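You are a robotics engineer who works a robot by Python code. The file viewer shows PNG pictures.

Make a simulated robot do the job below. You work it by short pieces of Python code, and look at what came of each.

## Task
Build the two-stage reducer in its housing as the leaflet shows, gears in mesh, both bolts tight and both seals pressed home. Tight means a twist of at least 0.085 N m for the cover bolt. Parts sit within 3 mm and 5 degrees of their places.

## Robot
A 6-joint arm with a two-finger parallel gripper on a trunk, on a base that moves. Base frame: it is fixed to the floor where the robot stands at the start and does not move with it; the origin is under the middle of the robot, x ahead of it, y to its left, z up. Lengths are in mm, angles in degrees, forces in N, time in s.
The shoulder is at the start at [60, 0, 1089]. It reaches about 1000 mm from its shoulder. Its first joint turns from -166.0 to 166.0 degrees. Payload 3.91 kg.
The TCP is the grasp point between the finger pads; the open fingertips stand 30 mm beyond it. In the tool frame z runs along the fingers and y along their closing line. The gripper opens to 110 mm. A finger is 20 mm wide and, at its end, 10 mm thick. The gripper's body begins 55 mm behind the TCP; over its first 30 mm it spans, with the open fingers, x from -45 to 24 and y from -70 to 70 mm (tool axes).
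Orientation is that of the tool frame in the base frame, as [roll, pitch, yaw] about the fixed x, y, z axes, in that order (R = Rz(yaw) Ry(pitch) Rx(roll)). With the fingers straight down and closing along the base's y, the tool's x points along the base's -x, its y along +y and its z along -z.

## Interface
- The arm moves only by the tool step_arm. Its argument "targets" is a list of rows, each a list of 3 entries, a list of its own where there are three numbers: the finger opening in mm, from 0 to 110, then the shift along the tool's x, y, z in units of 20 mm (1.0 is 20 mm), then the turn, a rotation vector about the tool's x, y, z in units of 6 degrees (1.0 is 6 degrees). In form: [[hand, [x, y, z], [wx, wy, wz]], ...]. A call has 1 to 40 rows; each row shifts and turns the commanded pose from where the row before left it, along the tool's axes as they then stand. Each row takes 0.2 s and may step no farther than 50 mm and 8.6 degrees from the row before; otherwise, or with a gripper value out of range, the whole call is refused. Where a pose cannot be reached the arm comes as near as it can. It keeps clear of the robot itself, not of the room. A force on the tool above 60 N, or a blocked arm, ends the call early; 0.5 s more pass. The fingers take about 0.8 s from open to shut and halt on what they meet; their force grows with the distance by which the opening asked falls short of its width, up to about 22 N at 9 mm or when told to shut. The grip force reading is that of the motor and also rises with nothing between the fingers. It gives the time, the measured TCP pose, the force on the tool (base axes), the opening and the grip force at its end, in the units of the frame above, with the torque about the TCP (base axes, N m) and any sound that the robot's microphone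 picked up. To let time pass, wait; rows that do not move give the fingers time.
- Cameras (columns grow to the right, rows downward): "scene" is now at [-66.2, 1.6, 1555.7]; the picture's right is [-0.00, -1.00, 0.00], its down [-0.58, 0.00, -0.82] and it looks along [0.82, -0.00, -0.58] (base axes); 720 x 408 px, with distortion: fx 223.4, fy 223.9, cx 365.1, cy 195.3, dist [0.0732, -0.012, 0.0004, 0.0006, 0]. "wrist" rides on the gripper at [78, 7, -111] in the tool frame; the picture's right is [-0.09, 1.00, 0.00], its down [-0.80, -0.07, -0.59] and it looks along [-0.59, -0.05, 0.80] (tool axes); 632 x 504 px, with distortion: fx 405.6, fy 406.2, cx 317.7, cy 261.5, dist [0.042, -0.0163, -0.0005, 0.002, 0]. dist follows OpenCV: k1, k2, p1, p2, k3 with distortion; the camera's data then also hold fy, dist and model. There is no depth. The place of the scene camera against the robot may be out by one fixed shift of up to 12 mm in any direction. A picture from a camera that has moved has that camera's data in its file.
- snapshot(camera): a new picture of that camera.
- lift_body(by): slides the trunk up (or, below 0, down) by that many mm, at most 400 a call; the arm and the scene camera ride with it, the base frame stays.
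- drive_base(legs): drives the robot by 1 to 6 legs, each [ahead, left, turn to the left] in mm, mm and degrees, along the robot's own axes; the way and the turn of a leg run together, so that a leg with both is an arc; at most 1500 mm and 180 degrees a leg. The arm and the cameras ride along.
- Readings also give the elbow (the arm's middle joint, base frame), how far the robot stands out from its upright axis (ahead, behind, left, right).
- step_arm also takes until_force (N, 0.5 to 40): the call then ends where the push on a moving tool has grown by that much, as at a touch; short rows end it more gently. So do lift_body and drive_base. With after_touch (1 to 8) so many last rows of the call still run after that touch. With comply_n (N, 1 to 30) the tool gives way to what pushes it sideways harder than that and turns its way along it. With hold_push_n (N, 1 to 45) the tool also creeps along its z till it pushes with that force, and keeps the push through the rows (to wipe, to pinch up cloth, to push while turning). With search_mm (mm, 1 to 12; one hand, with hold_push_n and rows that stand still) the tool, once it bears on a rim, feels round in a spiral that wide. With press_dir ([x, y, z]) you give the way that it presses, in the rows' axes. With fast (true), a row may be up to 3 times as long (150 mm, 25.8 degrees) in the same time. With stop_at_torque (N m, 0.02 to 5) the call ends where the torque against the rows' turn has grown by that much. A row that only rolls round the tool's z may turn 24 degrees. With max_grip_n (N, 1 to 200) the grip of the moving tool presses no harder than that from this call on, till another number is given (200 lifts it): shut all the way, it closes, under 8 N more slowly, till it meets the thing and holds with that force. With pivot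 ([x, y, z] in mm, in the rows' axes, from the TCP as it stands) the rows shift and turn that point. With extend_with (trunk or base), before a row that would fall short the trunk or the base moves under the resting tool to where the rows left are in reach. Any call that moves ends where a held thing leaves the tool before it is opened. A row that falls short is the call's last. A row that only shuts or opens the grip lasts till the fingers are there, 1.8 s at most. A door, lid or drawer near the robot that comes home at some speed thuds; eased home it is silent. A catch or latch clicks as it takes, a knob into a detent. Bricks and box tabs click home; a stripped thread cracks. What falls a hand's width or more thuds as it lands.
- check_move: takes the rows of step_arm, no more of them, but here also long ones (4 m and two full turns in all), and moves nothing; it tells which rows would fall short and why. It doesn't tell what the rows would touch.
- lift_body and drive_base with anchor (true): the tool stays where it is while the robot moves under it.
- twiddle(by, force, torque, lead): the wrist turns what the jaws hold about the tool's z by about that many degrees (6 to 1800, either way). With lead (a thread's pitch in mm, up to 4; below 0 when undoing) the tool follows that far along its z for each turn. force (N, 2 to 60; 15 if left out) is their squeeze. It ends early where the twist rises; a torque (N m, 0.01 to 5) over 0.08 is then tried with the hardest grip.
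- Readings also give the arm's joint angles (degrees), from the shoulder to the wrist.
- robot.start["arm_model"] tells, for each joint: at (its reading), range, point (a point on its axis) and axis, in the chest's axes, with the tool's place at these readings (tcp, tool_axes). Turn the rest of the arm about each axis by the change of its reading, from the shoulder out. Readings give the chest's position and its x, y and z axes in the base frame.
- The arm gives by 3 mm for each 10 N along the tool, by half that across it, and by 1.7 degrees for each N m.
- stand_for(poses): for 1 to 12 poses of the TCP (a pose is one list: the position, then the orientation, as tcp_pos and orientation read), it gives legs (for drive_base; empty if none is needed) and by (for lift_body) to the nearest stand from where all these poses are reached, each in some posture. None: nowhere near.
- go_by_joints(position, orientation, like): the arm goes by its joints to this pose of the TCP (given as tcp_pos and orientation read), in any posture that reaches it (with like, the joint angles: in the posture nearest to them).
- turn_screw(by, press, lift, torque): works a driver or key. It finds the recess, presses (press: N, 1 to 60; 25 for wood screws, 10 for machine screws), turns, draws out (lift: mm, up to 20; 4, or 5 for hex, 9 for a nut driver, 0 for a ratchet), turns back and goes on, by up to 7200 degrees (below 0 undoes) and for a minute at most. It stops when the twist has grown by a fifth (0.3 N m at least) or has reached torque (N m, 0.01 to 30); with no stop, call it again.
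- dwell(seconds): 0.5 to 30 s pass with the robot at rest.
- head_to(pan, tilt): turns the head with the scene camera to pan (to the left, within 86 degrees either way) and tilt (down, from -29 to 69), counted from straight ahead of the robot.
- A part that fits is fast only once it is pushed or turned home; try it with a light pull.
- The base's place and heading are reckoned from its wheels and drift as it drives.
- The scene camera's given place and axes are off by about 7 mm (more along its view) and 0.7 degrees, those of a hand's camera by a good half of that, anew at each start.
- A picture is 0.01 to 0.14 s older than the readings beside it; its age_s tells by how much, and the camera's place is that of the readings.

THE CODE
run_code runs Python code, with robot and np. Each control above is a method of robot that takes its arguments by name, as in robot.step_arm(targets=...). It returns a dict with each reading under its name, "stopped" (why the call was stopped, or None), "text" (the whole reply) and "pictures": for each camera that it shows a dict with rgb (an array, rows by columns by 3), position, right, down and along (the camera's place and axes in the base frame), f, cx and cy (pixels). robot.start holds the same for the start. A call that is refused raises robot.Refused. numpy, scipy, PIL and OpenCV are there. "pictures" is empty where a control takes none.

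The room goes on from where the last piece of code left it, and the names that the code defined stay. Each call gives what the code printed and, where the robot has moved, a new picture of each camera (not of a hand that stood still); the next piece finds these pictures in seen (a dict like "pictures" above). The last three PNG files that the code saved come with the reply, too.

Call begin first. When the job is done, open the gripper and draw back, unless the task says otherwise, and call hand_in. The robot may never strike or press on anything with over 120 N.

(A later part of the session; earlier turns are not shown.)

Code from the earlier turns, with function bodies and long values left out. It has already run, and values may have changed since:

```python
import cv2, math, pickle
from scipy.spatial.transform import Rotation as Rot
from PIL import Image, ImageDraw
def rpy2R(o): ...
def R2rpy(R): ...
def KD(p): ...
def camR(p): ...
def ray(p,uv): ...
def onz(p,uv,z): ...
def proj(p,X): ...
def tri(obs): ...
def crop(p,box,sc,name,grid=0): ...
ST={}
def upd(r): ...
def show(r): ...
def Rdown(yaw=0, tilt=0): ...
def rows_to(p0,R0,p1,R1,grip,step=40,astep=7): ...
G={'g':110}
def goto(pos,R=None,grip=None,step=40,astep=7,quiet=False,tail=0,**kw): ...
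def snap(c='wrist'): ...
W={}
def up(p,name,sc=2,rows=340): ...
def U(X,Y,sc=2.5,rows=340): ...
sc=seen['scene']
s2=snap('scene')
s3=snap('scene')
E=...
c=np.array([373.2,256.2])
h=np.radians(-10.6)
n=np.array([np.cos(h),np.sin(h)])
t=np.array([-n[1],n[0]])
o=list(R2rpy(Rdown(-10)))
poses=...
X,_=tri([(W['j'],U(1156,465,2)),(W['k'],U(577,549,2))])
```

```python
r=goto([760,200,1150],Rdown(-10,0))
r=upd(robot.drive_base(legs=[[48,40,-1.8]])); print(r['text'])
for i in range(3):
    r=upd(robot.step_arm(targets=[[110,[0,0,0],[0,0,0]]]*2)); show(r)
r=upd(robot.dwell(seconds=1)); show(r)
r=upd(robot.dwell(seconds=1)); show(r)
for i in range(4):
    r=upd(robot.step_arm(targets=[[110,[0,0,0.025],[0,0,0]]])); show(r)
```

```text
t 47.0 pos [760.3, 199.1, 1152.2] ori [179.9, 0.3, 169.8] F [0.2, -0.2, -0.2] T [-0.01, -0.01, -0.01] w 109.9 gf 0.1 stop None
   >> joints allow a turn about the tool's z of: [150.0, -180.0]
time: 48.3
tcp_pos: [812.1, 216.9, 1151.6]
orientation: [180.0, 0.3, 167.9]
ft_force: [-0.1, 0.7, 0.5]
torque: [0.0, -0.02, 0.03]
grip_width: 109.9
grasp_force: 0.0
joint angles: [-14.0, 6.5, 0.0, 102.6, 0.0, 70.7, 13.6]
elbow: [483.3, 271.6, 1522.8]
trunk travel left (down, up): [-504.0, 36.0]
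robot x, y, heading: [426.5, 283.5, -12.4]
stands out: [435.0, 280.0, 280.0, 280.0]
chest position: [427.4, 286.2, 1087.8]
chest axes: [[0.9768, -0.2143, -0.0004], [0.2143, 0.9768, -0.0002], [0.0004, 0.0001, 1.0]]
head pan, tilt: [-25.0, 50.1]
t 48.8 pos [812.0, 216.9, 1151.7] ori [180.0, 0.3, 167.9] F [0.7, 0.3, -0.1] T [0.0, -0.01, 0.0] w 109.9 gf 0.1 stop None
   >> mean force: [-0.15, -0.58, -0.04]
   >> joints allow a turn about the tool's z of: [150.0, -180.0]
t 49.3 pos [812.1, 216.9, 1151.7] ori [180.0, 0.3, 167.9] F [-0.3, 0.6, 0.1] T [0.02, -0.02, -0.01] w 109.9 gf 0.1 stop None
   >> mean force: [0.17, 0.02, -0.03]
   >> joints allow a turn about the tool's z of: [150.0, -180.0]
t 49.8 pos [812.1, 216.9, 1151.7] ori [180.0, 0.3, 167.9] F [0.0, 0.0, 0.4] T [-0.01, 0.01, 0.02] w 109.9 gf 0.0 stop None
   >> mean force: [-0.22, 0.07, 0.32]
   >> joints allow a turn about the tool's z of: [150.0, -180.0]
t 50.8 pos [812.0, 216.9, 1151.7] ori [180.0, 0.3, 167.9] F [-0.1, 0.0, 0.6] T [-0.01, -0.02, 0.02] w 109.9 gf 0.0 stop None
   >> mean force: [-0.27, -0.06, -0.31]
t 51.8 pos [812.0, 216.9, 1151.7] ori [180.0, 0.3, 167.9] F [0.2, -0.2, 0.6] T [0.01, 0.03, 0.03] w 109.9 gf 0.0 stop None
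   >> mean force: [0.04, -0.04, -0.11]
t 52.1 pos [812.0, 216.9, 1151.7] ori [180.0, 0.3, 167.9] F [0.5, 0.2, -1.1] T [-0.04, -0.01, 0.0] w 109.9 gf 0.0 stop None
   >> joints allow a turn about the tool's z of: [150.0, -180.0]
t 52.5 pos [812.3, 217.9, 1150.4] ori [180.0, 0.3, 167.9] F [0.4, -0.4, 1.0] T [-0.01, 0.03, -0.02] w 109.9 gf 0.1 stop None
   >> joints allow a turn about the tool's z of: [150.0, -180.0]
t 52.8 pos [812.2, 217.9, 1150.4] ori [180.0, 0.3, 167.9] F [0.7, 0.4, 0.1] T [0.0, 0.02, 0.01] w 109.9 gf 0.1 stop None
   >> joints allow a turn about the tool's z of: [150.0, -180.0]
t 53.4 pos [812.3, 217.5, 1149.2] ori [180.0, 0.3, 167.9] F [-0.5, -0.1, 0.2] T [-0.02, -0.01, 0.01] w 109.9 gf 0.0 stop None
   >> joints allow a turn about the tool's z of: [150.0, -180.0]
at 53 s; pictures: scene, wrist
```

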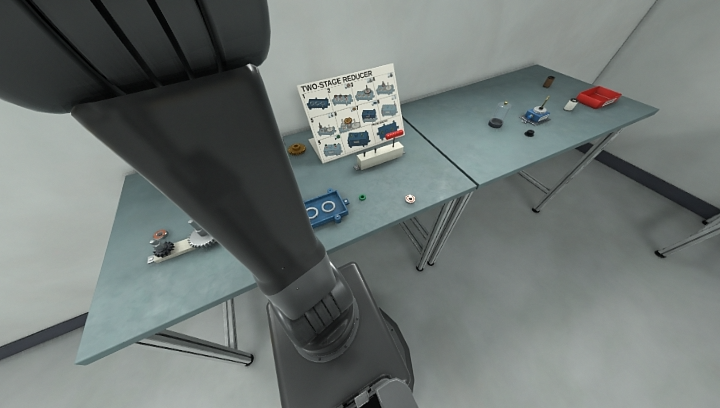

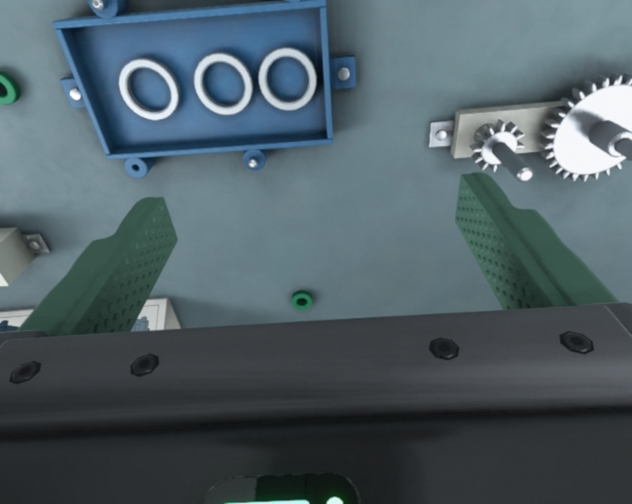

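```python
H0=-12.4
CAMT=np.array([78,7,-111.])
def viewpose(P,yaw,tilt=0,d=280,ang=20,side=0):
    R=Rdown(yaw,tilt)
    a=np.radians(ang)
    dirn=np.array([-np.sin(a),np.tan(np.radians(side))-0.02,np.cos(a)]); dirn/=np.linalg.norm(dirn)
    C=np.array(P,float)-d*(R@dirn)
    return C-R@CAMT,R
def shot():
    r=upd(robot.dwell(seconds=0.5))
    p=snap(); p['tcp']=np.array(r['tcp_pos']); p['ori']=np.array(r['orientation']); p['q']=r['joint angles']; p['w']=r['grip_width']
    return p
def mosaic(ps,name,cols=3,sc=0.8,rows=340):
    w,h=int(632*sc),int(rows*sc)
    M=Image.new('RGB',(w*cols,h*((len(ps)+cols-1)//cols)))
    for i,p in enumerate(ps):
        im=Image.fromarray((p['rgb'] if isinstance(p,dict) else p)[:rows][::-1,::-1].copy()).resize((w,h),Image.BICUBIC)
        ImageDraw.Draw(im).text((4,h-14),str(i),fill=(255,255,0))
        M.paste(im,((i%cols)*w,(i//cols)*h))
    M.save(name)
p=shot()
Pm=onz(p,(223,84),899);print(Pm)
CAL=[]
Ph=Pm+np.array([-3,-12,0])
for yaw,tilt,d,ang in [(0,0,300,18),(0,-18,300,18),(0,15,330,18),(45,0,300,18),(90,0,300,22),(90,-18,300,22),(125,0,300,20)]:
    pos,R=viewpose(Ph,H0+yaw,tilt,d,ang)
    ck=robot.check_move(targets=rows_to(ST['pos'],ST['R'],pos,R,110))['text']
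    if 'every row' not in ck: print(yaw,tilt,ck); continue
    r=goto(pos,R,quiet=True); CAL.append(shot()); print(pos,CAL[-1]['tcp'],CAL[-1]['ori'],CAL[-1]['q'])
mosaic(CAL,'a.png')
```

```text
[794.21 140.43 899.  ]
[ 776.65  130.6  1073.26] [ 776.1  131.1 1073.5] [-179.9    0.   167.6] [2.1, 12.4, 0.0, 111.2, -0.1, 56.4, -2.0]
[ 829.94  118.88 1069.27] [ 829.7  119.5 1069. ] [179.7 -18.1 168.2] [1.6, 27.2, 0.0, 94.3, -0.4, 76.6, -1.9]
[ 717.26  144.27 1088.68] [ 718.   143.4 1087.5] [-180.    15.   167.3] [3.1, -3.8, 0.0, 124.6, 1.0, 44.3, -3.3]
[ 779.37  119.67 1073.26] [ 779.4  120.4 1073.9] [-179.9   -0.1 -147.6] [3.7, 13.3, 0.0, 110.0, -0.1, 56.6, -48.4]
[ 784.8    94.65 1066.1 ] [ 784.6   94.  1066.5] [-179.9   -0.1 -102.4] [7.8, 16.1, 0.0, 108.1, -0.1, 55.6, -97.8]
[ 796.25  146.73 1068.54] [ 795.5  146.7 1068.3] [ 179.6  -17.6 -101.9] [-11.6, 15.4, 0.0, 114.6, -21.1, 55.7, -66.0]
[ 801.58  106.11 1069.85] [ 803.2  107.2 1069.6] [-179.8   -0.6  -67.4] [4.7, 16.6, 0.0, 106.7, -0.5, 56.1, -129.3]
at 68 s; pictures: scene, wrist, a.png
```

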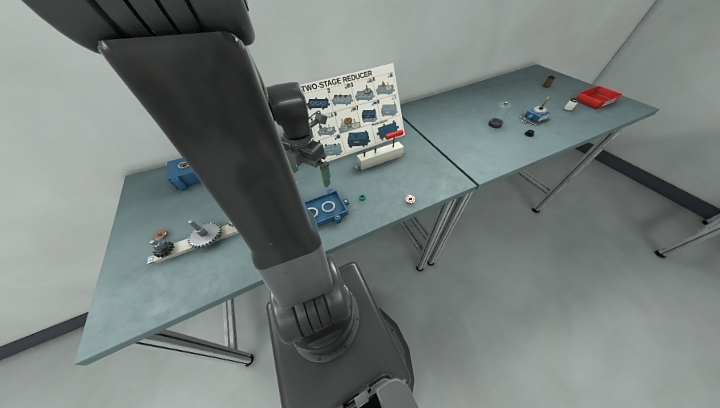

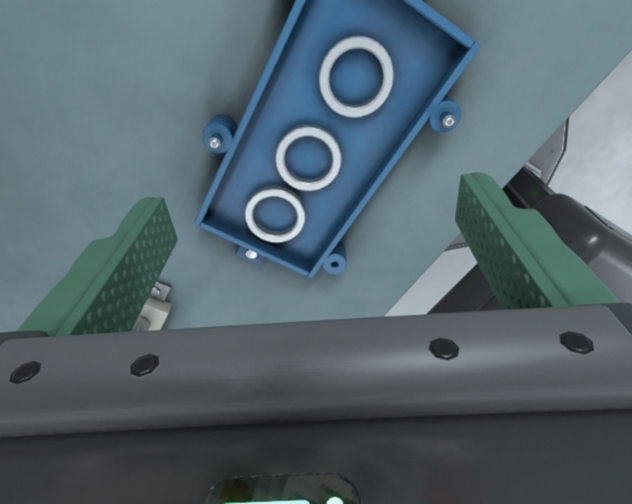

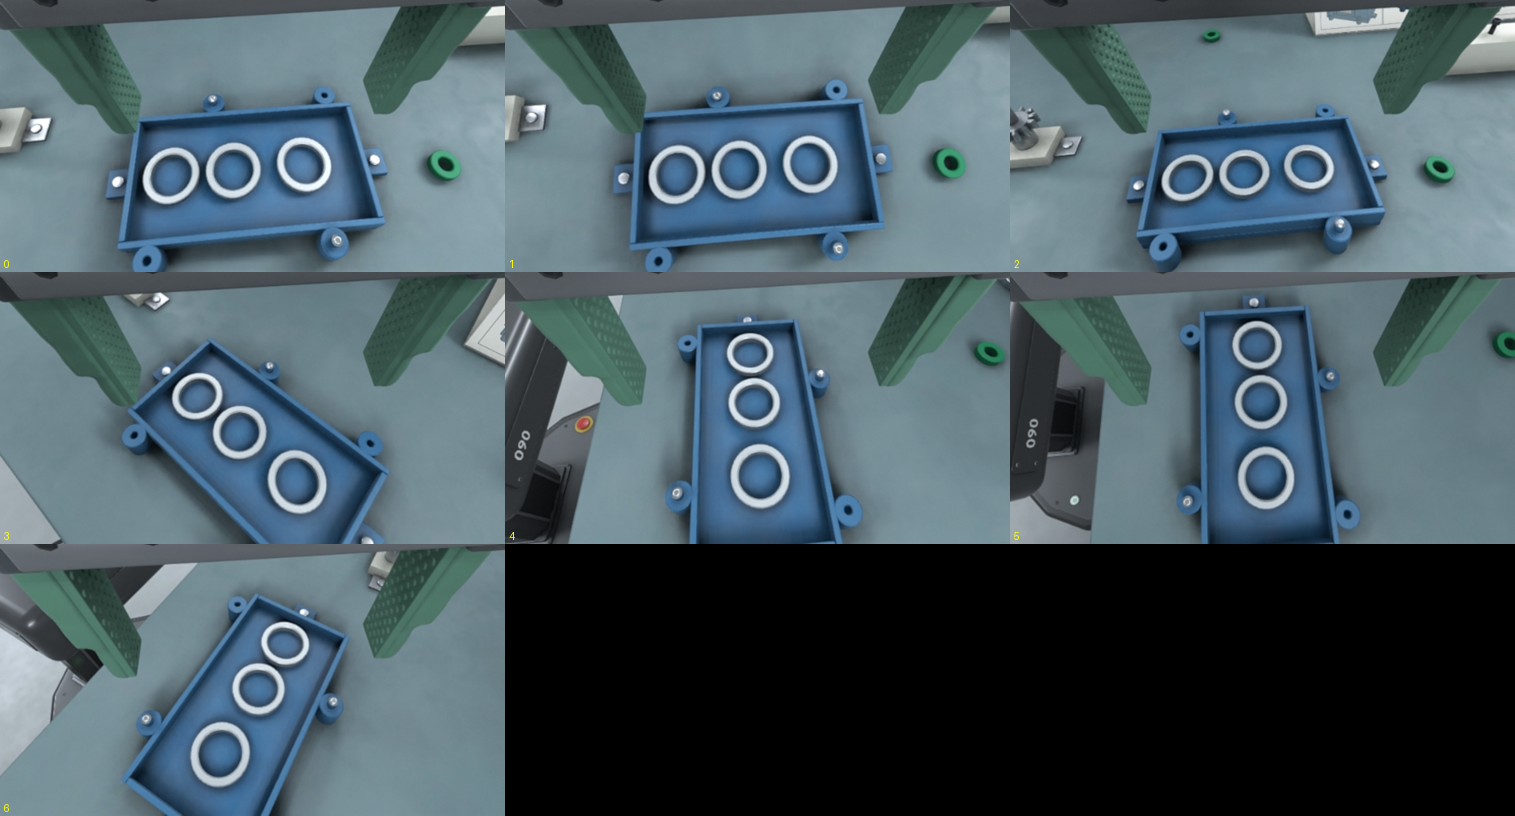

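```python
for yaw,tilt,d,ang,side in [(60,0,230,24,0),(0,0,230,24,0),(0,0,400,24,0),(0,0,300,34,0),(-45,0,300,20,0),(-90,0,300,22,0),(-90,-18,300,22,0),(-90,0,230,25,0),(-130,0,300,20,0),(-60,12,330,20,0),(0,0,300,18,12),(0,0,300,18,-12)]:
    pos,R=viewpose(Ph,H0+yaw,tilt,d,ang,side)
    ck=robot.check_move(targets=rows_to(ST['pos'],ST['R'],pos,R,110))['text']
    if 'every row' not in ck: print(yaw,tilt,ck); continue
    r=goto(pos,R,quiet=True); CAL.append(shot()); print(pos,CAL[-1]['tcp'],CAL[-1]['ori'],CAL[-1]['q'])
mosaic(CAL[7:],'a.png')
pickle.dump(CAL,open('cal.pkl','wb'))
```

```text
[782.51 115.34 998.07] [781.8 115.5 998.5] [ 179.8    0.1 -132.7] [4.6, 23.2, 0.0, 114.5, 0.2, 42.4, -64.3]
[775.52 129.42 998.07] [775.3 128.9 998.3] [180.   -0.2 168.1] [2.5, 22.0, 0.0, 116.4, 0.1, 41.6, -3.0]
[ 708.73  147.58 1153.35] [ 708.6  149.1 1153.9] [179.8   0.2 166.9] [2.1, -4.3, 0.0, 111.6, 0.1, 72.6, -1.5]
[ 703.36  146.72 1036.66] [ 702.6  145.5 1035.3] [-179.6    0.   167.8] [2.7, 8.3, 0.0, 124.6, -0.5, 47.2, -2.6]
[ 777.12  148.6  1069.85] [ 776.3  148.8 1071.7] [179.8  -0.2 122.9] [-0.9, 11.9, 0.0, 112.2, 0.3, 56.0, 45.5]
[ 797.61  162.2  1066.1 ] [ 798.   162.  1065.3] [-179.6    0.3   77.3] [-4.4, 14.5, 0.0, 110.5, -0.4, 55.4, 94.9]
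[ 786.16  110.12 1068.54] [ 785.6  109.4 1068. ] [179.7 -18.   77.9] [16.0, 18.4, 0.0, 103.0, 19.2, 64.8, 64.6]
[792.98 147.68 996.41] [795.4 147.5 996.6] [179.7  -0.1  77.5] [-1.5, 23.2, 0.0, 115.0, 0.1, 41.7, 91.5]
[ 810.07  144.22 1069.85] [ 810.3  144.5 1070. ] [-179.8    0.3   37.7] [-1.6, 16.0, 0.0, 107.6, -0.1, 56.7, 131.6]
[ 768.    200.24 1086.44] [ 765.9  201.4 1087.7] [179.9  12.  107.4] [-19.1, 4.9, 0.0, 120.2, -14.7, 53.5, 88.1]
[ 764.79   68.99 1068.17] [ 764.9   67.5 1067.1] [179.8   0.  167.8] [13.1, 15.9, 0.0, 108.2, 0.2, 55.8, -13.4]
[ 792.29  190.6  1065.9 ] [ 792.3  191.4 1065.8] [-179.7    0.1  167.6] [-9.4, 12.7, 0.0, 112.5, -0.3, 54.8, 9.6]
at 96 s; pictures: scene, wrist, a.png
```

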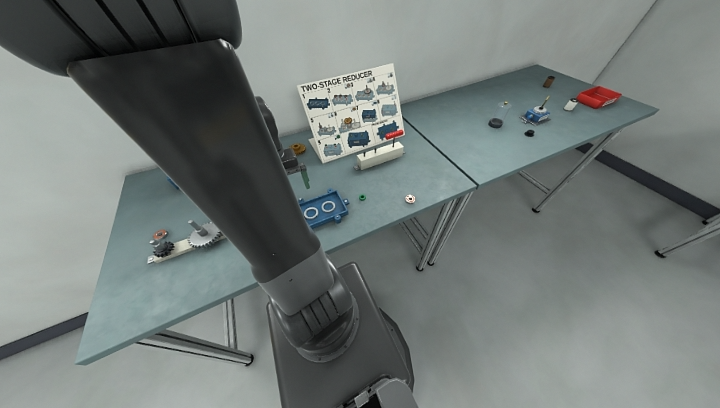

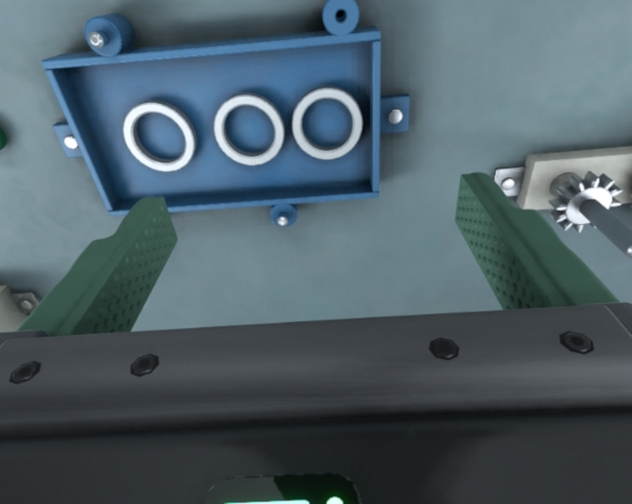

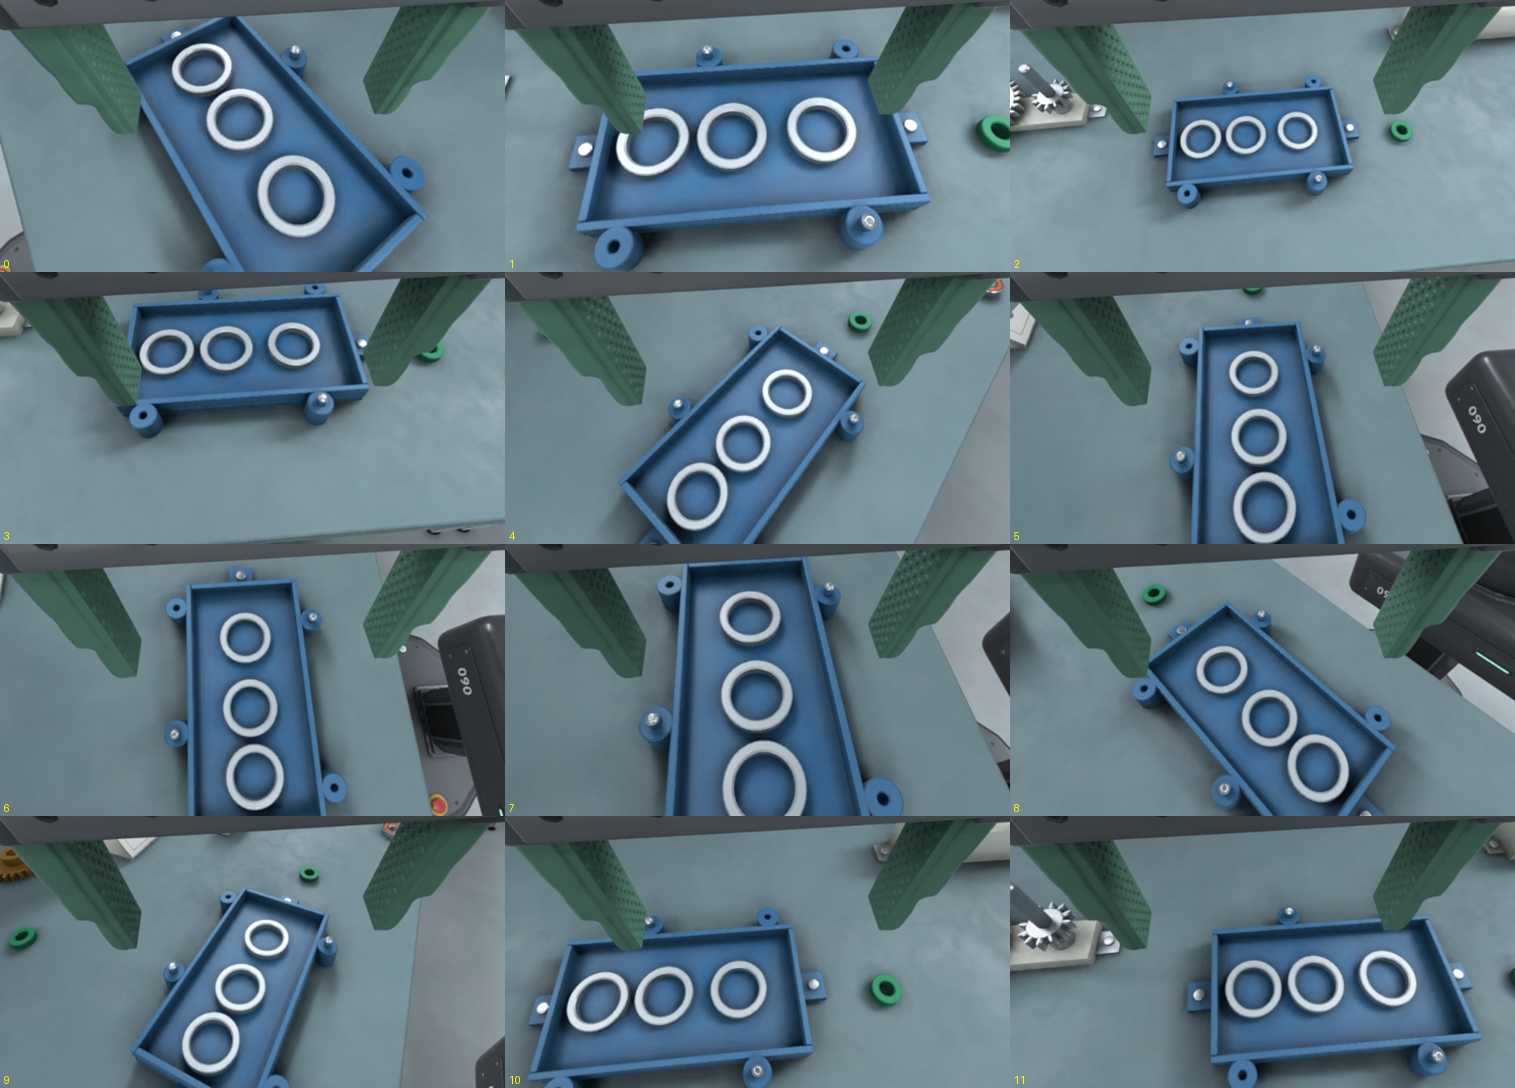

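```python
# nominal hand-eye from the data
Rs=[];ts=[]
for p in CAL:
    Rt=rpy2R(p['ori']); Rs.append(Rt.T@camR(p)); ts.append(Rt.T@(p['position']-p['tcp']))
RN=Rot.from_matrix(np.array(Rs)).mean().as_matrix(); TN=np.mean(ts,0)
print(TN,np.std(ts,0),[np.round(Rot.from_matrix(RN.T@R).magnitude()*57.3,2) for R in Rs])
def ortho(p,C,half=30,res=0.2,yaw=H0,halfy=None):
    # picture up = direction yaw, picture right = its right
    hy=half if halfy is None else halfy
    a=np.radians(yaw);f=np.array([np.cos(a),np.sin(a),0]);rt=np.array([np.sin(a),-np.cos(a),0])
    xs=np.arange(-half,half+1e-6,res);ys=np.arange(hy,-hy-1e-6,-res)
    X=np.array(C,float)+xs[None,:,None]*rt+ys[:,None,None]*f
    uv=proj(p,X.reshape(-1,3)).reshape(len(ys),len(xs),2).astype(np.float32)
    return cv2.remap(p['rgb'],uv[...,0],uv[...,1],cv2.INTER_CUBIC)
def tile(ims,name,cols=4):
    h,w=ims[0].shape[:2]
    M=np.zeros((h*((len(ims)+cols-1)//cols),w*cols,3),np.uint8)
    for i,im in enumerate(ims): M[(i//cols)*h:(i//cols+1)*h,(i%cols)*w:(i%cols+1)*w]=im
    Image.fromarray(M).save(name)
tile([ortho(p,Pm,32,0.2) for p in CAL],'a.png',5)
crop(CAL[8]['rgb'][:340][::-1,::-1].copy(),(70,40,560,340),3,'b.png')
```

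```text
[  78.65    7.1  -111.25] [1.04 1.   0.86] [np.float64(0.17), np.float64(0.07), np.float64(0.09), np.float64(0.12), np.float64(0.1), np.float64(0.08), np.float64(0.09), np.float64(0.12), np.float64(0.2), np.float64(0.16), np.float64(0.08), np.float64(0.11), np.float64(0.14), np.float64(0.04), np.float64(0.1), np.float64(0.15), np.float64(0.1), np.float64(0.13), np.float64(0.14)]
at 96 s; pictures: a.png, b.png
```

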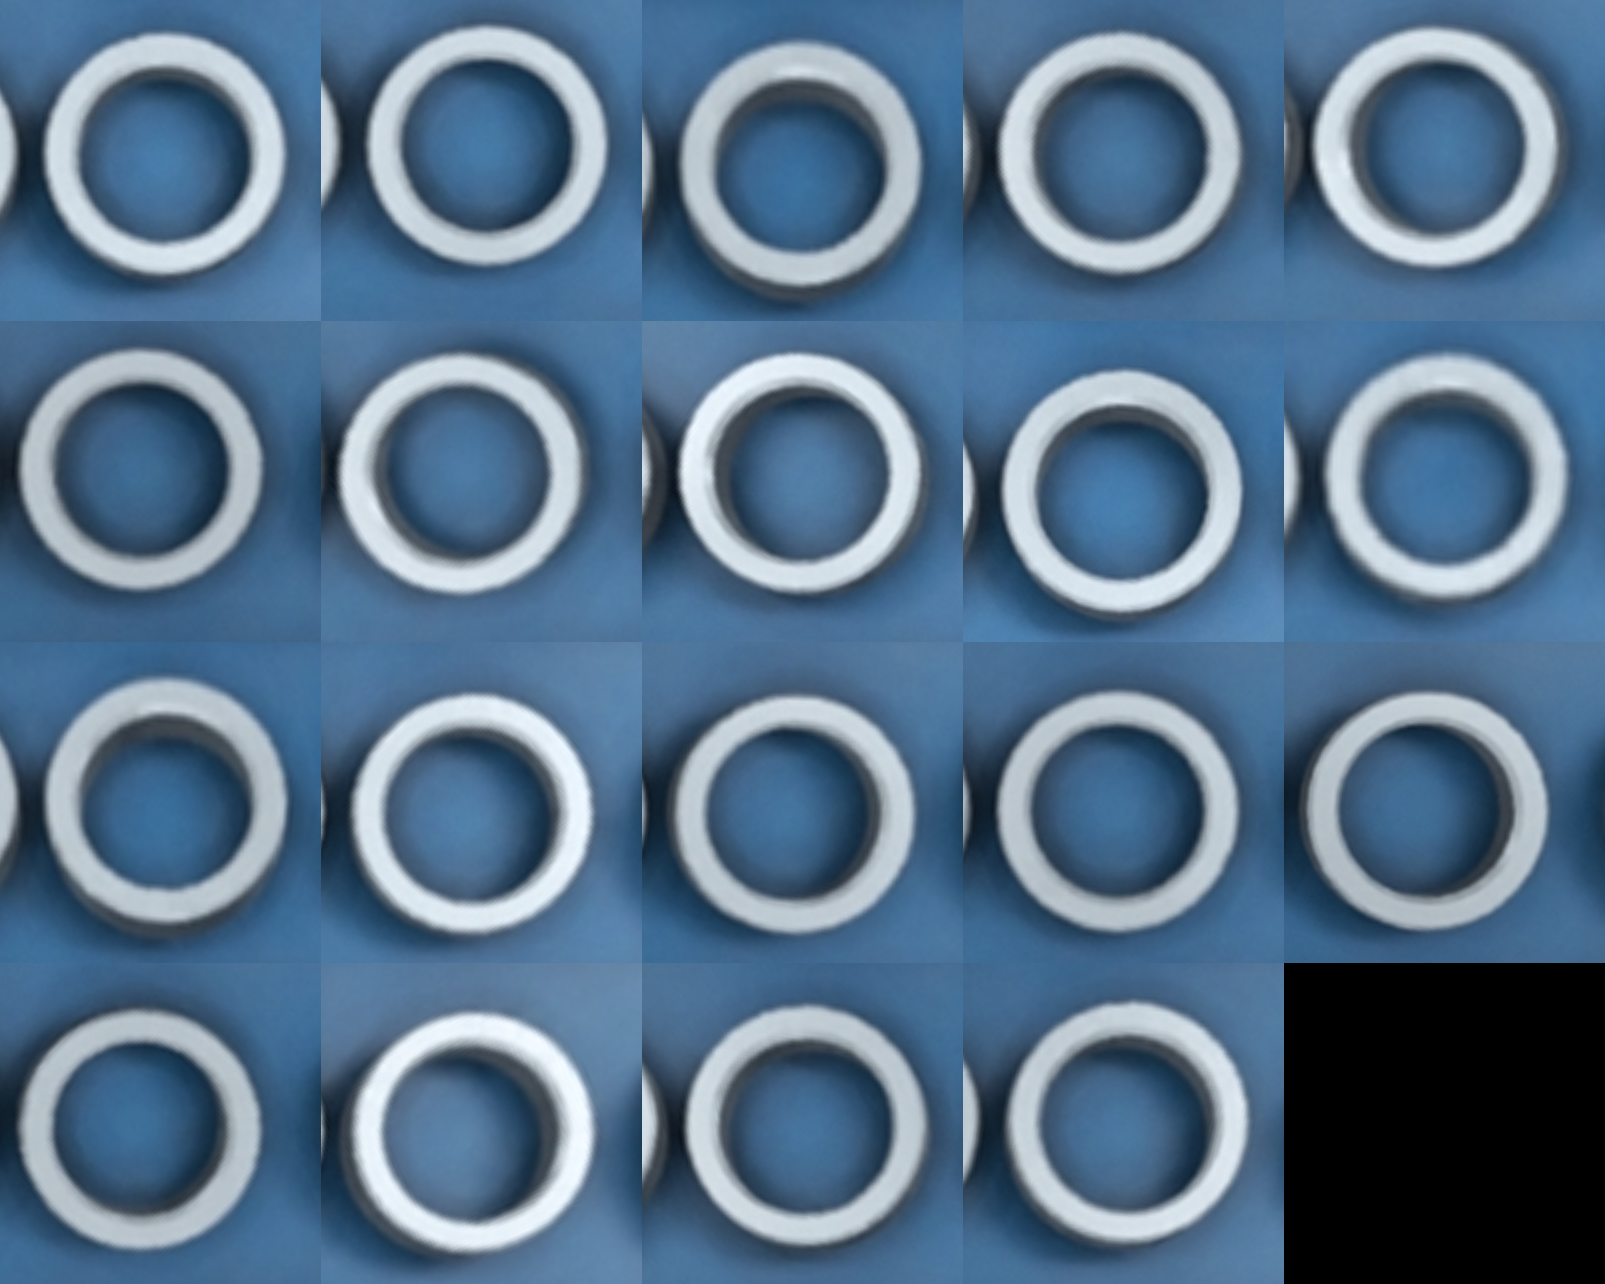

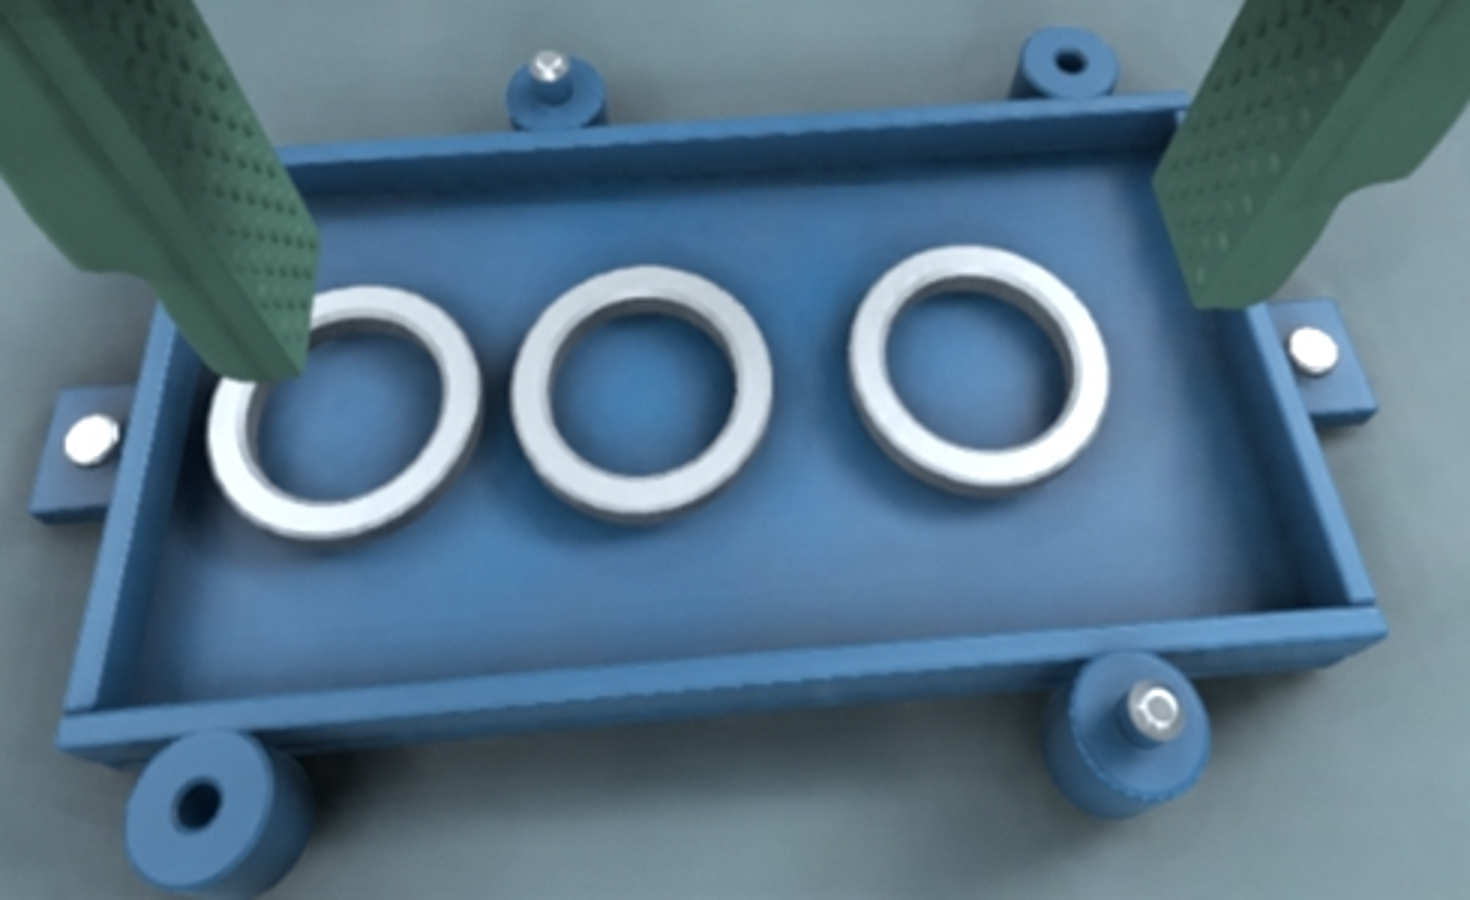

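```python
from scipy.optimize import least_squares
from scipy import ndimage as ndi
def chan(p,kind):
    im=p['rgb'].astype(np.float32)
    if kind=='gray': return im.mean(2)
    if kind=='red': return im[...,0]
    if kind=='blue': return im[...,2]
    if kind=='green': return im[...,1]
    if kind=='orange': return im[...,0]-im[...,2]
    if kind=='grn': return im[...,1]-im[...,0]
    if kind=='blu': return im[...,2]-im[...,0]
def fitcirc(p,C,r0,pol=-1,kind='gray',win=(4,2,1.2),n=72,arc=None,fixr=False,thr=0.25):
    img=chan(p,kind);C=np.array(C,float);r=r0
    th=np.linspace(0,2*np.pi,n,endpoint=False) if arc is None else np.radians(np.linspace(arc[0],arc[1],n))
    dirs=np.c_[np.cos(th),np.sin(th),0*th]
    for w in win:
        rs=np.arange(max(r-w,0.05),r+w,0.05)
        X=C+rs[None,:,None]*dirs[:,None,:]
        uv=proj(p,X.reshape(-1,3))
        v=ndi.map_coordinates(img,[uv[:,1],uv[:,0]],order=3,mode='nearest').reshape(n,-1)
        ins=((uv[:,0]>1)&(uv[:,0]<630)&(uv[:,1]>1)&(uv[:,1]<335)).reshape(n,-1).all(1)
        g=pol*ndi.gaussian_filter1d(v,5,axis=1,order=1,mode='nearest')
        k=g.argmax(1);gm=g.max(1)
        ok=ins&(gm>0.3*np.median(gm))&(k>0)&(k<len(rs)-1)
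        if ok.sum()<10: return None
        pts=(C+rs[k][:,None]*dirs)[ok][:,:2]
        f=lambda x: np.linalg.norm(pts-x[:2],axis=1)-(r0 if fixr else x[2])
        sol=least_squares(f,[C[0],C[1],r],loss='cauchy',f_scale=0.2)
        C[:2]=sol.x[:2];r=r0 if fixr else sol.x[2]
    e=f(sol.x)
    return dict(C=C,r=r,uv=proj(p,C),inl=(np.abs(e)<thr).sum()/n,rms=np.sqrt(np.mean(e[np.abs(e)<thr*2]**2)))
p=CAL[8]
def U3(X,Y): return np.array([632-(70+X/3)-0.5,340-(40+Y/3)-0.5])
F0={'L':onz(p,U3(345,413),899),'M':onz(p,U3(642,390),899),'R':onz(p,U3(980,365),899),'hF':onz(p,U3(197,803),908),'hB':onz(p,U3(1069,60),908)}
print(F0)
OBS=[]
for i,p in enumerate(CAL):
    m=fitcirc(p,Pm,24,-1,'red',win=(7,3,1.5))
    off=m['C']-F0['M']; line=f"{i} "
    for k,X in F0.items():
        if k in 'LMR': m=fitcirc(p,X+off,24,-1,'red',win=(2.5,1.5,1.2))
        else:
            # darkest spot nearby first
            o=ortho(p,X+off,6,0.2,yaw=90)[...,2].astype(float); o=ndi.gaussian_filter(o,6)
            iy,ix=np.unravel_index(o.argmin(),o.shape)
            m=fitcirc(p,X+off+np.array([ix*0.2-6,6-iy*0.2,0]),2.6,1,'blue',win=(2,1.2,1))
        if m and m['inl']>0.7:
            OBS.append((i,k,m['uv'],m['r'])); line+=f"{k} r={m['r']:.2f} {m['inl']:.2f} | "
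    print(line)
```

```text
{'L': array([802.48, 193.87, 899.  ]), 'M': array([790.78, 141.63, 899.  ]), 'R': array([777.12,  80.34, 899.  ]), 'hF': array([745.14, 218.3 , 908.  ]), 'hB': array([832.2 ,  37.01, 908.  ])}
0 L r=23.90 0.89 | M r=23.96 0.97 | R r=23.86 0.90 | hF r=2.90 1.00 | hB r=2.89 1.00 | 
1 L r=23.79 0.82 | M r=23.79 1.00 | R r=23.84 0.88 | hF r=2.91 1.00 | hB r=3.02 1.00 | 
2 L r=24.04 0.90 | M r=24.06 0.99 | R r=24.01 0.88 | hF r=2.83 1.00 | hB r=2.82 0.93 | 
3 L r=23.91 0.78 | M r=23.90 0.97 | R r=23.82 0.99 | hF r=2.88 0.97 | hB r=2.86 1.00 | 
4 M r=23.97 0.82 | R r=23.86 0.92 | hF r=2.90 0.88 | hB r=2.94 1.00 | 
5 L r=23.98 0.79 | M r=23.94 0.90 | R r=23.84 0.97 | hF r=2.91 1.00 | hB r=3.11 0.86 | 
6 M r=23.90 0.71 | R r=23.90 0.93 | hF r=3.04 0.72 | 
7 M r=23.93 0.88 | R r=23.82 1.00 | hB r=2.84 1.00 | 
8 L r=23.87 0.74 | M r=23.97 0.99 | R r=23.87 0.88 | hF r=2.90 1.00 | hB r=2.84 0.94 | 
9 L r=23.97 0.86 | M r=24.00 0.93 | R r=23.94 0.85 | hF r=2.88 1.00 | hB r=2.73 1.00 | 
10 L r=24.14 0.88 | M r=24.14 0.99 | R r=24.08 0.86 | hF r=2.87 0.97 | hB r=2.70 0.96 | 
11 L r=23.69 0.78 | M r=23.75 0.89 | R r=23.80 0.79 | hB r=3.04 1.00 | 
12 M r=23.80 0.85 | R r=23.94 0.89 | hF r=2.94 1.00 | hB r=2.95 0.82 | 
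13 L r=23.80 0.92 | M r=23.90 1.00 | R r=23.93 0.90 | hF r=2.94 0.99 | hB r=3.18 0.82 | 
14 M r=23.90 0.88 | R r=24.06 0.76 | hF r=2.90 1.00 | hB r=3.41 0.92 | 
15 L r=23.78 0.93 | M r=23.91 0.93 | R r=23.98 0.93 | hF r=2.91 1.00 | hB r=2.93 1.00 | 
16 L r=23.57 0.81 | hB r=3.14 1.00 | 
17 L r=23.75 0.81 | M r=23.82 0.96 | R r=23.78 0.96 | hB r=2.75 1.00 | 
18 L r=23.90 0.94 | M r=23.88 0.85 | R r=23.86 0.74 | hF r=2.93 1.00 |
at 96 s; pictures: none, as the robot has not moved
```

```python
keys=list(F0)
def posed(p,Rc,tc):
    q=dict(p);q['position']=tc;q['right'],q['down'],q['along']=Rc.T;return q
def bundle(src,sp=0.5,sr=0.08,views=None):
    N=len(CAL)
    def cams(x):
        dR=Rot.from_rotvec(x[3:6],degrees=True).as_matrix()
        out=[]
        for i,p in enumerate(CAL):
            if src=='tcp': Rt=rpy2R(p['ori']);tt=p['tcp']
            elif src=='pic': Rt=camR(p)@RN.T;tt=p['position']-Rt@TN
            else:
                Rt=Rot.from_matrix(np.array([camR(p)@RN.T,rpy2R(p['ori'])])).mean().as_matrix();tt=(p['position']-camR(p)@RN.T@TN+p['tcp'])/2
            e=x[21+6*i:27+6*i]
            Rt=Rot.from_rotvec(e[3:],degrees=True).as_matrix()@Rt;tt=tt+e[:3]
            out.append(posed(p,Rt@dR@RN,tt+Rt@(TN+x[:3])))
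        return out
    def f(x):
        cs=cams(x);P=x[6:21].reshape(5,3)
        res=[(proj(cs[i],P[keys.index(k)])-uv)/0.2 for i,k,uv,r in OBS]
        E=x[21:].reshape(N,6)
        return np.r_[np.ravel(res),(E[:,:3]/sp).ravel(),(E[:,3:]/sr).ravel()]
    x0=np.r_[np.zeros(6),np.ravel([F0[k] for k in keys]),np.zeros(6*N)]
    s=least_squares(f,x0,loss='soft_l1',f_scale=2)
    x=s.x;E=x[21:].reshape(N,6);cov=np.linalg.inv(s.jac.T@s.jac)
    print(src,'cost',s.cost,'he',x[:6],'sd',np.sqrt(np.diag(cov))[:9]);print(x[6:21].reshape(5,3));print('px rms',np.sqrt(np.mean(f(x)[:2*len(OBS)]**2))*0.2,'E sd',E.std(0))
    return x
xa=bundle('tcp');xb=bundle('pic');xc=bundle('both')
print(np.c_[xa[21:].reshape(-1,6),xb[21:].reshape(-1,6)])
```

```text
tcp cost 36.240817616423435 he [-3.59  1.99  0.23  0.1   0.73 -0.57] sd [0.52 0.58 1.3  0.08 0.08 0.27 0.36 0.27 0.97]
[[807.03 195.51 896.81]
 [795.62 142.79 896.87]
 [782.34  81.25 896.96]
 [748.05 220.55 903.01]
 [837.34  37.46 903.1 ]]
px rms 0.07978637504686609 E sd [0.57 0.29 0.29 0.03 0.04 0.05]
pic cost 43.397459826207246 he [-3.79  2.02  4.02  0.03  0.75 -0.22] sd [0.53 0.56 1.32 0.08 0.08 0.25 0.34 0.28 1.02]
[[806.59 194.94 893.85]
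 [794.89 142.46 893.78]
 [781.26  81.16 893.79]
 [747.94 220.28 900.01]
 [835.86  37.15 899.87]]
px rms 0.08263712097258709 E sd [0.41 0.55 0.45 0.03 0.03 0.05]
both cost 26.715947960040282 he [-3.75  2.01  2.21  0.06  0.74 -0.4 ] sd [0.52 0.56 1.28 0.08 0.08 0.25 0.33 0.26 0.97]
[[806.83 195.21 895.29]
 [795.27 142.62 895.27]
 [781.82  81.21 895.32]
 [748.02 220.4  901.47]
 [836.61  37.31 901.42]]
px rms 0.07642589312062209 E sd [0.38 0.3  0.23 0.03 0.03 0.04]
[[-0.79 -0.21 -0.35 -0.01  0.06 -0.04 -0.65  0.78 -0.34  0.03  0.04  0.09]
 [-0.12 -0.52 -0.54 -0.05 -0.   -0.05 -0.78  0.99  0.2   0.06  0.05 -0.01]
 [-0.55  0.38  0.67 -0.    0.01 -0.   -0.22 -0.36  0.07 -0.03  0.01 -0.06]
 [-0.06  0.13 -0.13  0.    0.01  0.03  0.24 -0.32 -0.04 -0.02 -0.01 -0.04]
 [-0.06  0.09  0.14 -0.01 -0.    0.06  0.07  0.47 -0.1   0.02 -0.01  0.02]
 [ 0.4  -0.03  0.32  0.   -0.01  0.03  0.22 -0.19 -1.34  0.01  0.   -0.01]
 [-1.3  -0.29  0.21 -0.01  0.08 -0.05  0.24 -0.39 -0.52 -0.06 -0.02 -0.06]
 [-0.13 -0.44 -0.05 -0.01  0.01 -0.05 -0.14 -0.47  0.24 -0.    0.01 -0.11]
 [-0.28  0.05 -0.32  0.02  0.   -0.11  0.99 -0.69  0.18 -0.03 -0.04 -0.07]
 [ 0.29 -0.58  0.   -0.1  -0.04  0.06  0.26 -0.05  0.15 -0.01 -0.04  0.  ]
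 [ 0.25 -0.03 -0.08 -0.03 -0.02  0.06 -0.1   0.59  0.27  0.   -0.02  0.03]
 [ 0.36 -0.14 -0.23  0.01 -0.02  0.04  0.43 -1.04  0.3  -0.07 -0.03  0.08]
 [ 0.53  0.26  0.22  0.   -0.05  0.01  0.39  0.78  0.63  0.03 -0.03  0.02]
 [ 0.63  0.25  0.43  0.03 -0.04 -0.02 -0.36 -0.38 -0.55 -0.02  0.03 -0.03]
 [-0.67  0.22  0.05  0.07  0.07  0.05 -0.4  -0.24 -0.23  0.05  0.05 -0.01]
 [-0.57  0.51  0.01  0.01  0.02 -0.07 -0.07 -0.15  0.33 -0.01  0.01  0.06]
 [ 0.05 -0.11 -0.32  0.03  0.01  0.02 -0.31  0.18 -0.12  0.01  0.03  0.02]
 [ 0.94  0.19  0.15 -0.01 -0.06 -0.01  0.42  0.11  0.69  0.01 -0.05 -0.04]
 [ 0.76  0.18 -0.13  0.04 -0.06  0.02 -0.16  0.65 -0.25  0.06 -0.    0.09]]
at 96 s; pictures: none, as the robot has not moved
```

```python
HE=dict(R=Rot.from_rotvec(xc[3:6],degrees=True).as_matrix()@RN,t=TN+xc[:3])
FP={k:xc[6:21].reshape(5,3)[i].copy() for i,k in enumerate(keys)}
def toolpose(p):
    R1=camR(p['raw'])@RN.T; t1=p['raw']['position']-R1@TN
    if 'tcp' in p:
        return (t1+p['tcp'])/2, Rot.from_matrix(np.array([R1,rpy2R(p['ori'])])).mean().as_matrix()
    return t1,R1
def fix(p):
    q=dict(p)
    if 'raw' not in q: q['raw']={k:p[k] for k in ('position','right','down','along')}
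    tt,Rt=toolpose(q); q['T']=tt;q['Rt']=Rt
    return posed(q,Rt@HE['R'],tt+Rt@HE['t'])
def setpose(p,tt,Rt):
    q=dict(p);q['T']=np.array(tt);q['Rt']=Rt
    return posed(q,Rt@HE['R'],tt+Rt@HE['t'])
def look(): return fix(shot())
def hfeat(p,use='L M R hF hB'):
    out=[]
    for k in use.split():
        X=FP[k]
        if k in 'LMR': m=fitcirc(p,X,23.7,-1,'red',win=(2.5,1.5,1.2))
        else: m=fitcirc(p,X,2.9,1,'blue',win=(2,1.2,1))
        if m and m['inl']>0.7: out.append((X,m['uv']))
    return out
def pnp(p,obs,sp=0.45,sr=0.05,spx=0.1):
    def mk(x): return setpose(p,p['T']+x[:3],Rot.from_rotvec(x[3:],degrees=True).as_matrix()@p['Rt'])
    X=np.array([o[0] for o in obs]);uv=np.array([o[1] for o in obs])
    s=least_squares(lambda x:np.r_[((proj(mk(x),X)-uv)/spx).ravel(),x[:3]/sp,x[3:]/sr],np.zeros(6),loss='soft_l1',f_scale=2)
    return mk(s.x)
pos,R=viewpose(Ph,H0,0,270,22);goto(pos,R)
a=robot.snapshot(camera='wrist')['pictures']['wrist']['position'];b=robot.snapshot(camera='wrist')['pictures']['wrist']['position'];print(a,b)
cum=np.zeros(3);T0=None
for d in [(0,0,0),(0,0,.5),(0,0,.5),(0,0,.5),(.5,0,0),(.5,0,0),(.5,0,0),(-.5,0,0),(-.5,0,0),(0,.5,0),(0,.5,0),(0,-.5,0),(0,-.5,0),(0,0,-5),(0,0,5),(3,0,0),(-3,0,0),(0,3,0),(0,-3,0)]:
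    r=upd(robot.step_arm(targets=[[110,(np.array(d)/20).tolist(),[0,0,0]]]));cum+=d
    p=look();q=pnp(p,hfeat(p))
    if T0 is None: T0=q['T'];R0=q['Rt']
    print(cum,'vis',R0.T@(q['T']-T0),'tcp',R0.T@(p['tcp']-T0),'mv',R0.T@(np.array(r['tcp_pos'])-T0),'pic',R0.T@(p['raw']['position']-camR(p['raw'])@RN.T@TN-T0),Rot.from_matrix(R0.T@q['Rt']).as_rotvec(degrees=True))
```

```text
t 96.6 pos [769.1, 132.8, 1038.7] ori [179.9, 0.1, 167.5] F [0.3, -0.3, 0.6] T [-0.03, -0.01, 0.0] w 109.9 gf 0.1 stop None
   >> joints allow a turn about the tool's z of: [170.0, -170.0]
[ 693.7  155.3 1150.3] [ 693.7  155.3 1150.3]
[0. 0. 0.] vis [0. 0. 0.] tcp [-1.37 -1.05 -0.76] mv [-1.39 -1.14 -0.76] pic [-0.16 -0.02  0.53] [0. 0. 0.]
[0.  0.  0.5] vis [-0.47 -0.16  0.38] tcp [-1.8  -1.16 -0.46] mv [-1.47 -1.02 -0.56] pic [-0.49 -0.14  0.83] [-0.01 -0.    0.  ]
[0. 0. 1.] vis [-0.45 -0.15  0.33] tcp [-1.8  -1.16 -0.46] mv [-1.8  -1.16 -0.46] pic [-0.49 -0.14  0.83] [-0.01 -0.    0.  ]
[0.  0.  1.5] vis [0.21 0.07 1.58] tcp [-0.67  0.74  1.25] mv [-0.79  0.67  1.25] pic [0.07 0.08 0.83] [-0.04 -0.02 -0.01]
[0.5 0.  1.5] vis [0.2  0.06 1.55] tcp [-0.67  0.74  1.25] mv [-0.67  0.74  1.25] pic [0.07 0.09 0.82] [-0.04 -0.02 -0.01]
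[1.  0.  1.5] vis [ 1.11 -0.5   1.82] tcp [ 0.72 -0.38  1.35] mv [ 0.62 -0.36  1.35] pic [ 1.67 -0.78  1.02] [-0.01 -0.03 -0.  ]
[1.5 0.  1.5] vis [ 1.65 -0.21  1.01] tcp [ 1.3  -0.1  -0.25] mv [ 1.3  -0.1  -0.35] pic [ 2.31 -0.97  1.58] [-0.02 -0.01  0.01]
[1.  0.  1.5] vis [ 1.21 -0.42  1.42] tcp [ 0.94 -0.33  0.05] mv [ 1.06 -0.25  0.05] pic [ 1.86 -1.18  1.88] [-0.03 -0.02 -0.01]
[0.5 0.  1.5] vis [ 0.8  -0.62  1.64] tcp [ 0.68 -0.58  1.75] mv [ 0.8  -0.5   1.75] pic [ 1.24 -1.6   2.22] [-0.05  0.    0.02]
[0.5 0.5 1.5] vis [ 0.79 -0.62  1.64] tcp [ 0.68 -0.58  1.75] mv [ 0.68 -0.58  1.75] pic [ 1.34 -1.62  2.22] [-0.05  0.01  0.01]
[0.5 1.  1.5] vis [0.95 0.67 1.89] tcp [0.84 0.62 1.55] mv [0.74 0.64 1.55] pic [0.87 0.3  2.84] [-0.01 -0.01  0.  ]
[0.5 0.5 1.5] vis [0.93 0.67 1.91] tcp [0.84 0.62 1.55] mv [0.84 0.62 1.55] pic [0.87 0.3  2.84] [-0.01 -0.01 -0.  ]
[0.5 0.  1.5] vis [0.64 0.58 1.14] tcp [-0.63  0.94  1.45] mv [-0.53  0.92  1.55] pic [ 0.43 -0.07  2.62] [ 0.01 -0.03  0.01]
[ 0.5  0.  -3.5] vis [ 0.53 -0.51 -3.58] tcp [ 0.56  0.27 -2.95] mv [ 0.76  0.23 -3.25] pic [ 2.16 -0.45 -3.15] [-0.01  0.01  0.04]
[0.5 0.  1.5] vis [0.76 0.2  1.5 ] tcp [1.15 0.65 2.25] mv [1.07 0.77 2.25] pic [ 0.08 -0.57  2.58] [ 0.01 -0.05  0.01]
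[3.5 0.  1.5] vis [3.43 0.18 1.61] tcp [2.64 1.35 0.75] mv [2.64 1.35 0.65] pic [ 2.24 -0.13  1.48] [-0.08 -0.01 -0.01]
[0.5 0.  1.5] vis [0.43 0.07 1.3 ] tcp [0.32 0.12 1.35] mv [0.44 0.19 1.45] pic [0.6  0.54 2.3 ] [-0.02 -0.02  0.01]
[0.5 3.  1.5] vis [0.87 2.58 1.63] tcp [1.27 2.57 2.75] mv [1.09 2.71 2.75] pic [-0.3   2.12  2.34] [-0.02 -0.01  0.  ]
[0.5 0.  1.5] vis [ 0.58 -0.01  1.85] tcp [ 0.91 -0.42  1.85] mv [ 0.99 -0.54  1.85] pic [ 0.55 -1.08  2.98] [-0.09 -0.03 -0.03]
at 114 s; pictures: scene, wrist
```

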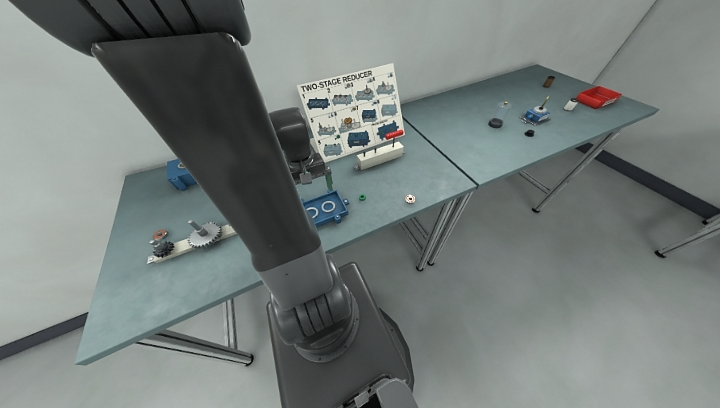

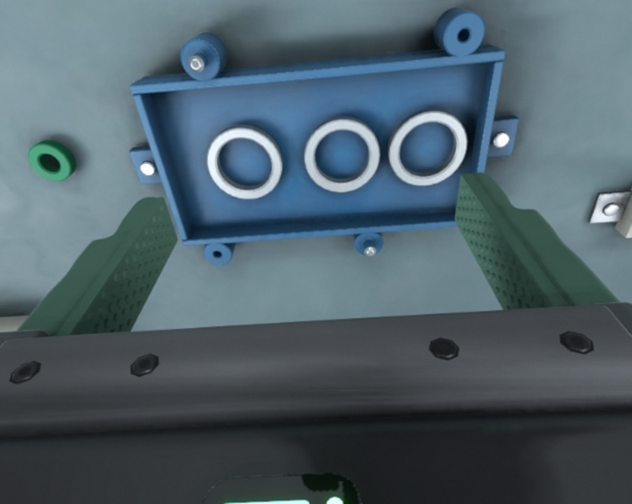

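```python
CMD=dict(pos=ST['pos'].copy(),R=ST['R'].copy(),n=1)
def meas(r):
    ps=[np.array(r['tcp_pos'],float)];Rs=[rpy2R(r['orientation'])]
    w=r.get('pictures',{}).get('wrist')
    if w is not None:
        R1=camR(w)@RN.T;ps.append(w['position']-R1@TN);Rs.append(R1)
    return np.mean(ps,0),Rot.from_matrix(np.array(Rs)).mean().as_matrix()
def sync(r):
    upd(r);CMD['pos'],CMD['R']=meas(r);CMD['n']=1
def blend(r,floor=0.15):
    m,Rm=meas(r);CMD['n']+=1;k=max(1/CMD['n'],floor)
    e=m-CMD['pos'];CMD['e']=e
    if np.linalg.norm(e)>4: print('  !! off by',e); k=0 if np.linalg.norm(r['ft_force'])>4 else 1
    if np.linalg.norm(r['ft_force'])>4+CMD.get('load',0): k=0
    CMD['pos']=CMD['pos']+k*e
    CMD['R']=CMD['R']@Rot.from_rotvec(k*Rot.from_matrix(CMD['R'].T@Rm).as_rotvec()).as_matrix()
def runrows(rows,quiet=False,**kw):
    special=any(k in kw for k in ('hold_push_n','comply_n','search_mm','pivot'))
    while rows:
        r=upd(robot.step_arm(targets=rows[:40],**kw))
        if r['stopped'] or special: sync(r)
        else:
            for g,s_,w_ in rows[:40]:
                CMD['pos']=CMD['pos']+CMD['R']@(np.array(s_)*20);CMD['R']=CMD['R']@Rot.from_rotvec(np.array(w_)*6.,degrees=True).as_matrix()
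            if any(np.any(s_) or np.any(w_) for g,s_,w_ in rows[:40]): blend(r)
        rows=rows[40:]
        if r['stopped']: break
    if not quiet: show(r)
    return r
def show(r):
    print('t',r.get('time'),'pos',r['tcp_pos'],'ori',r['orientation'],'F',r['ft_force'],'T',r['torque'],'w',r['grip_width'],'gf',r['grasp_force'],'stop',r['stopped'])
    known=('time','tcp_pos','orientation','ft_force','torque','grip_width','grasp_force','joint angles','elbow','trunk travel left','robot x, y','stands out','chest position','chest axes','head pan','joints allow')
    for l in r['text'].split('\n'):
        if not l.startswith(known): print('   >>',l)
def goto(pos,R=None,grip=None,step=40,astep=7,quiet=False,tail=0,check=True,**kw):
    if R is None: R=CMD['R']
    if grip is not None: G['g']=grip
    rows=rows_to(CMD['pos'],CMD['R'],pos,R,G['g'],step,astep)
    if check and (np.linalg.norm(np.array(pos)-CMD['pos'])>30 or len(rows)>3) and len(rows)<=40:
        ck=robot.check_move(targets=rows)['text']
        if 'every row is in reach' not in ck: raise RuntimeError(ck)
    return runrows(rows+[[float(G['g']),[0,0,0],[0,0,0]]]*tail,quiet,**kw)
def rel(d,**kw): return goto(CMD['pos']+np.array(d,float),**kw)
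def grip(w,n=1,**kw):
    G['g']=w; return runrows([[float(w),[0,0,0],[0,0,0]]]*n,**kw)
def look():
    p=fix(shot())
    if CMD['n']>=3 and np.linalg.norm(p['T']-CMD['pos'])<2.5:
        p['Tm']=p['T']
        p=setpose(p,0.65*CMD['pos']+0.35*p['T'],Rot.from_matrix(np.array([CMD['R'],p['Rt']])).mean([0.6,0.4]).as_matrix())
    return p
r=goto([900,60,1080],Rdown(H0)); print(r['pictures'].keys())
FG={}
for w in (0,20,40,60,80,110):
    r=grip(w,n=3,quiet=True);FG[w]=look();print(w,FG[w]['w'])
def toolcam(p): return setpose(p,np.zeros(3),np.eye(3))
ims=[]
for w,p in FG.items():
    im=crop(p,(130,140,500,340),2.2,None);d=ImageDraw.Draw(im);q=toolcam(p)
    for sx in(-10,10):
        for sy in (-1,1):
            for z in (30,0):
                u,v=(proj(q,[sx,sy*p['w']/2,z])+0.5-[130,140])*2.2;d.ellipse([u-2,v-2,u+2,v+2],fill=(255,0,0))
    ims.append(np.array(im))
tile(ims,'a.png',2)
```

```text
t 115.8 pos [900.6, 60.1, 1081.5] ori [179.9, -0.2, 167.6] F [-0.4, -0.8, 0.1] T [0.02, 0.01, 0.01] w 109.9 gf 0.1 stop None
dict_keys([])
0 0.0
20 19.9
40 39.9
60 59.9
80 80.0
110 110.1
at 127 s; pictures: scene, wrist, a.png
```

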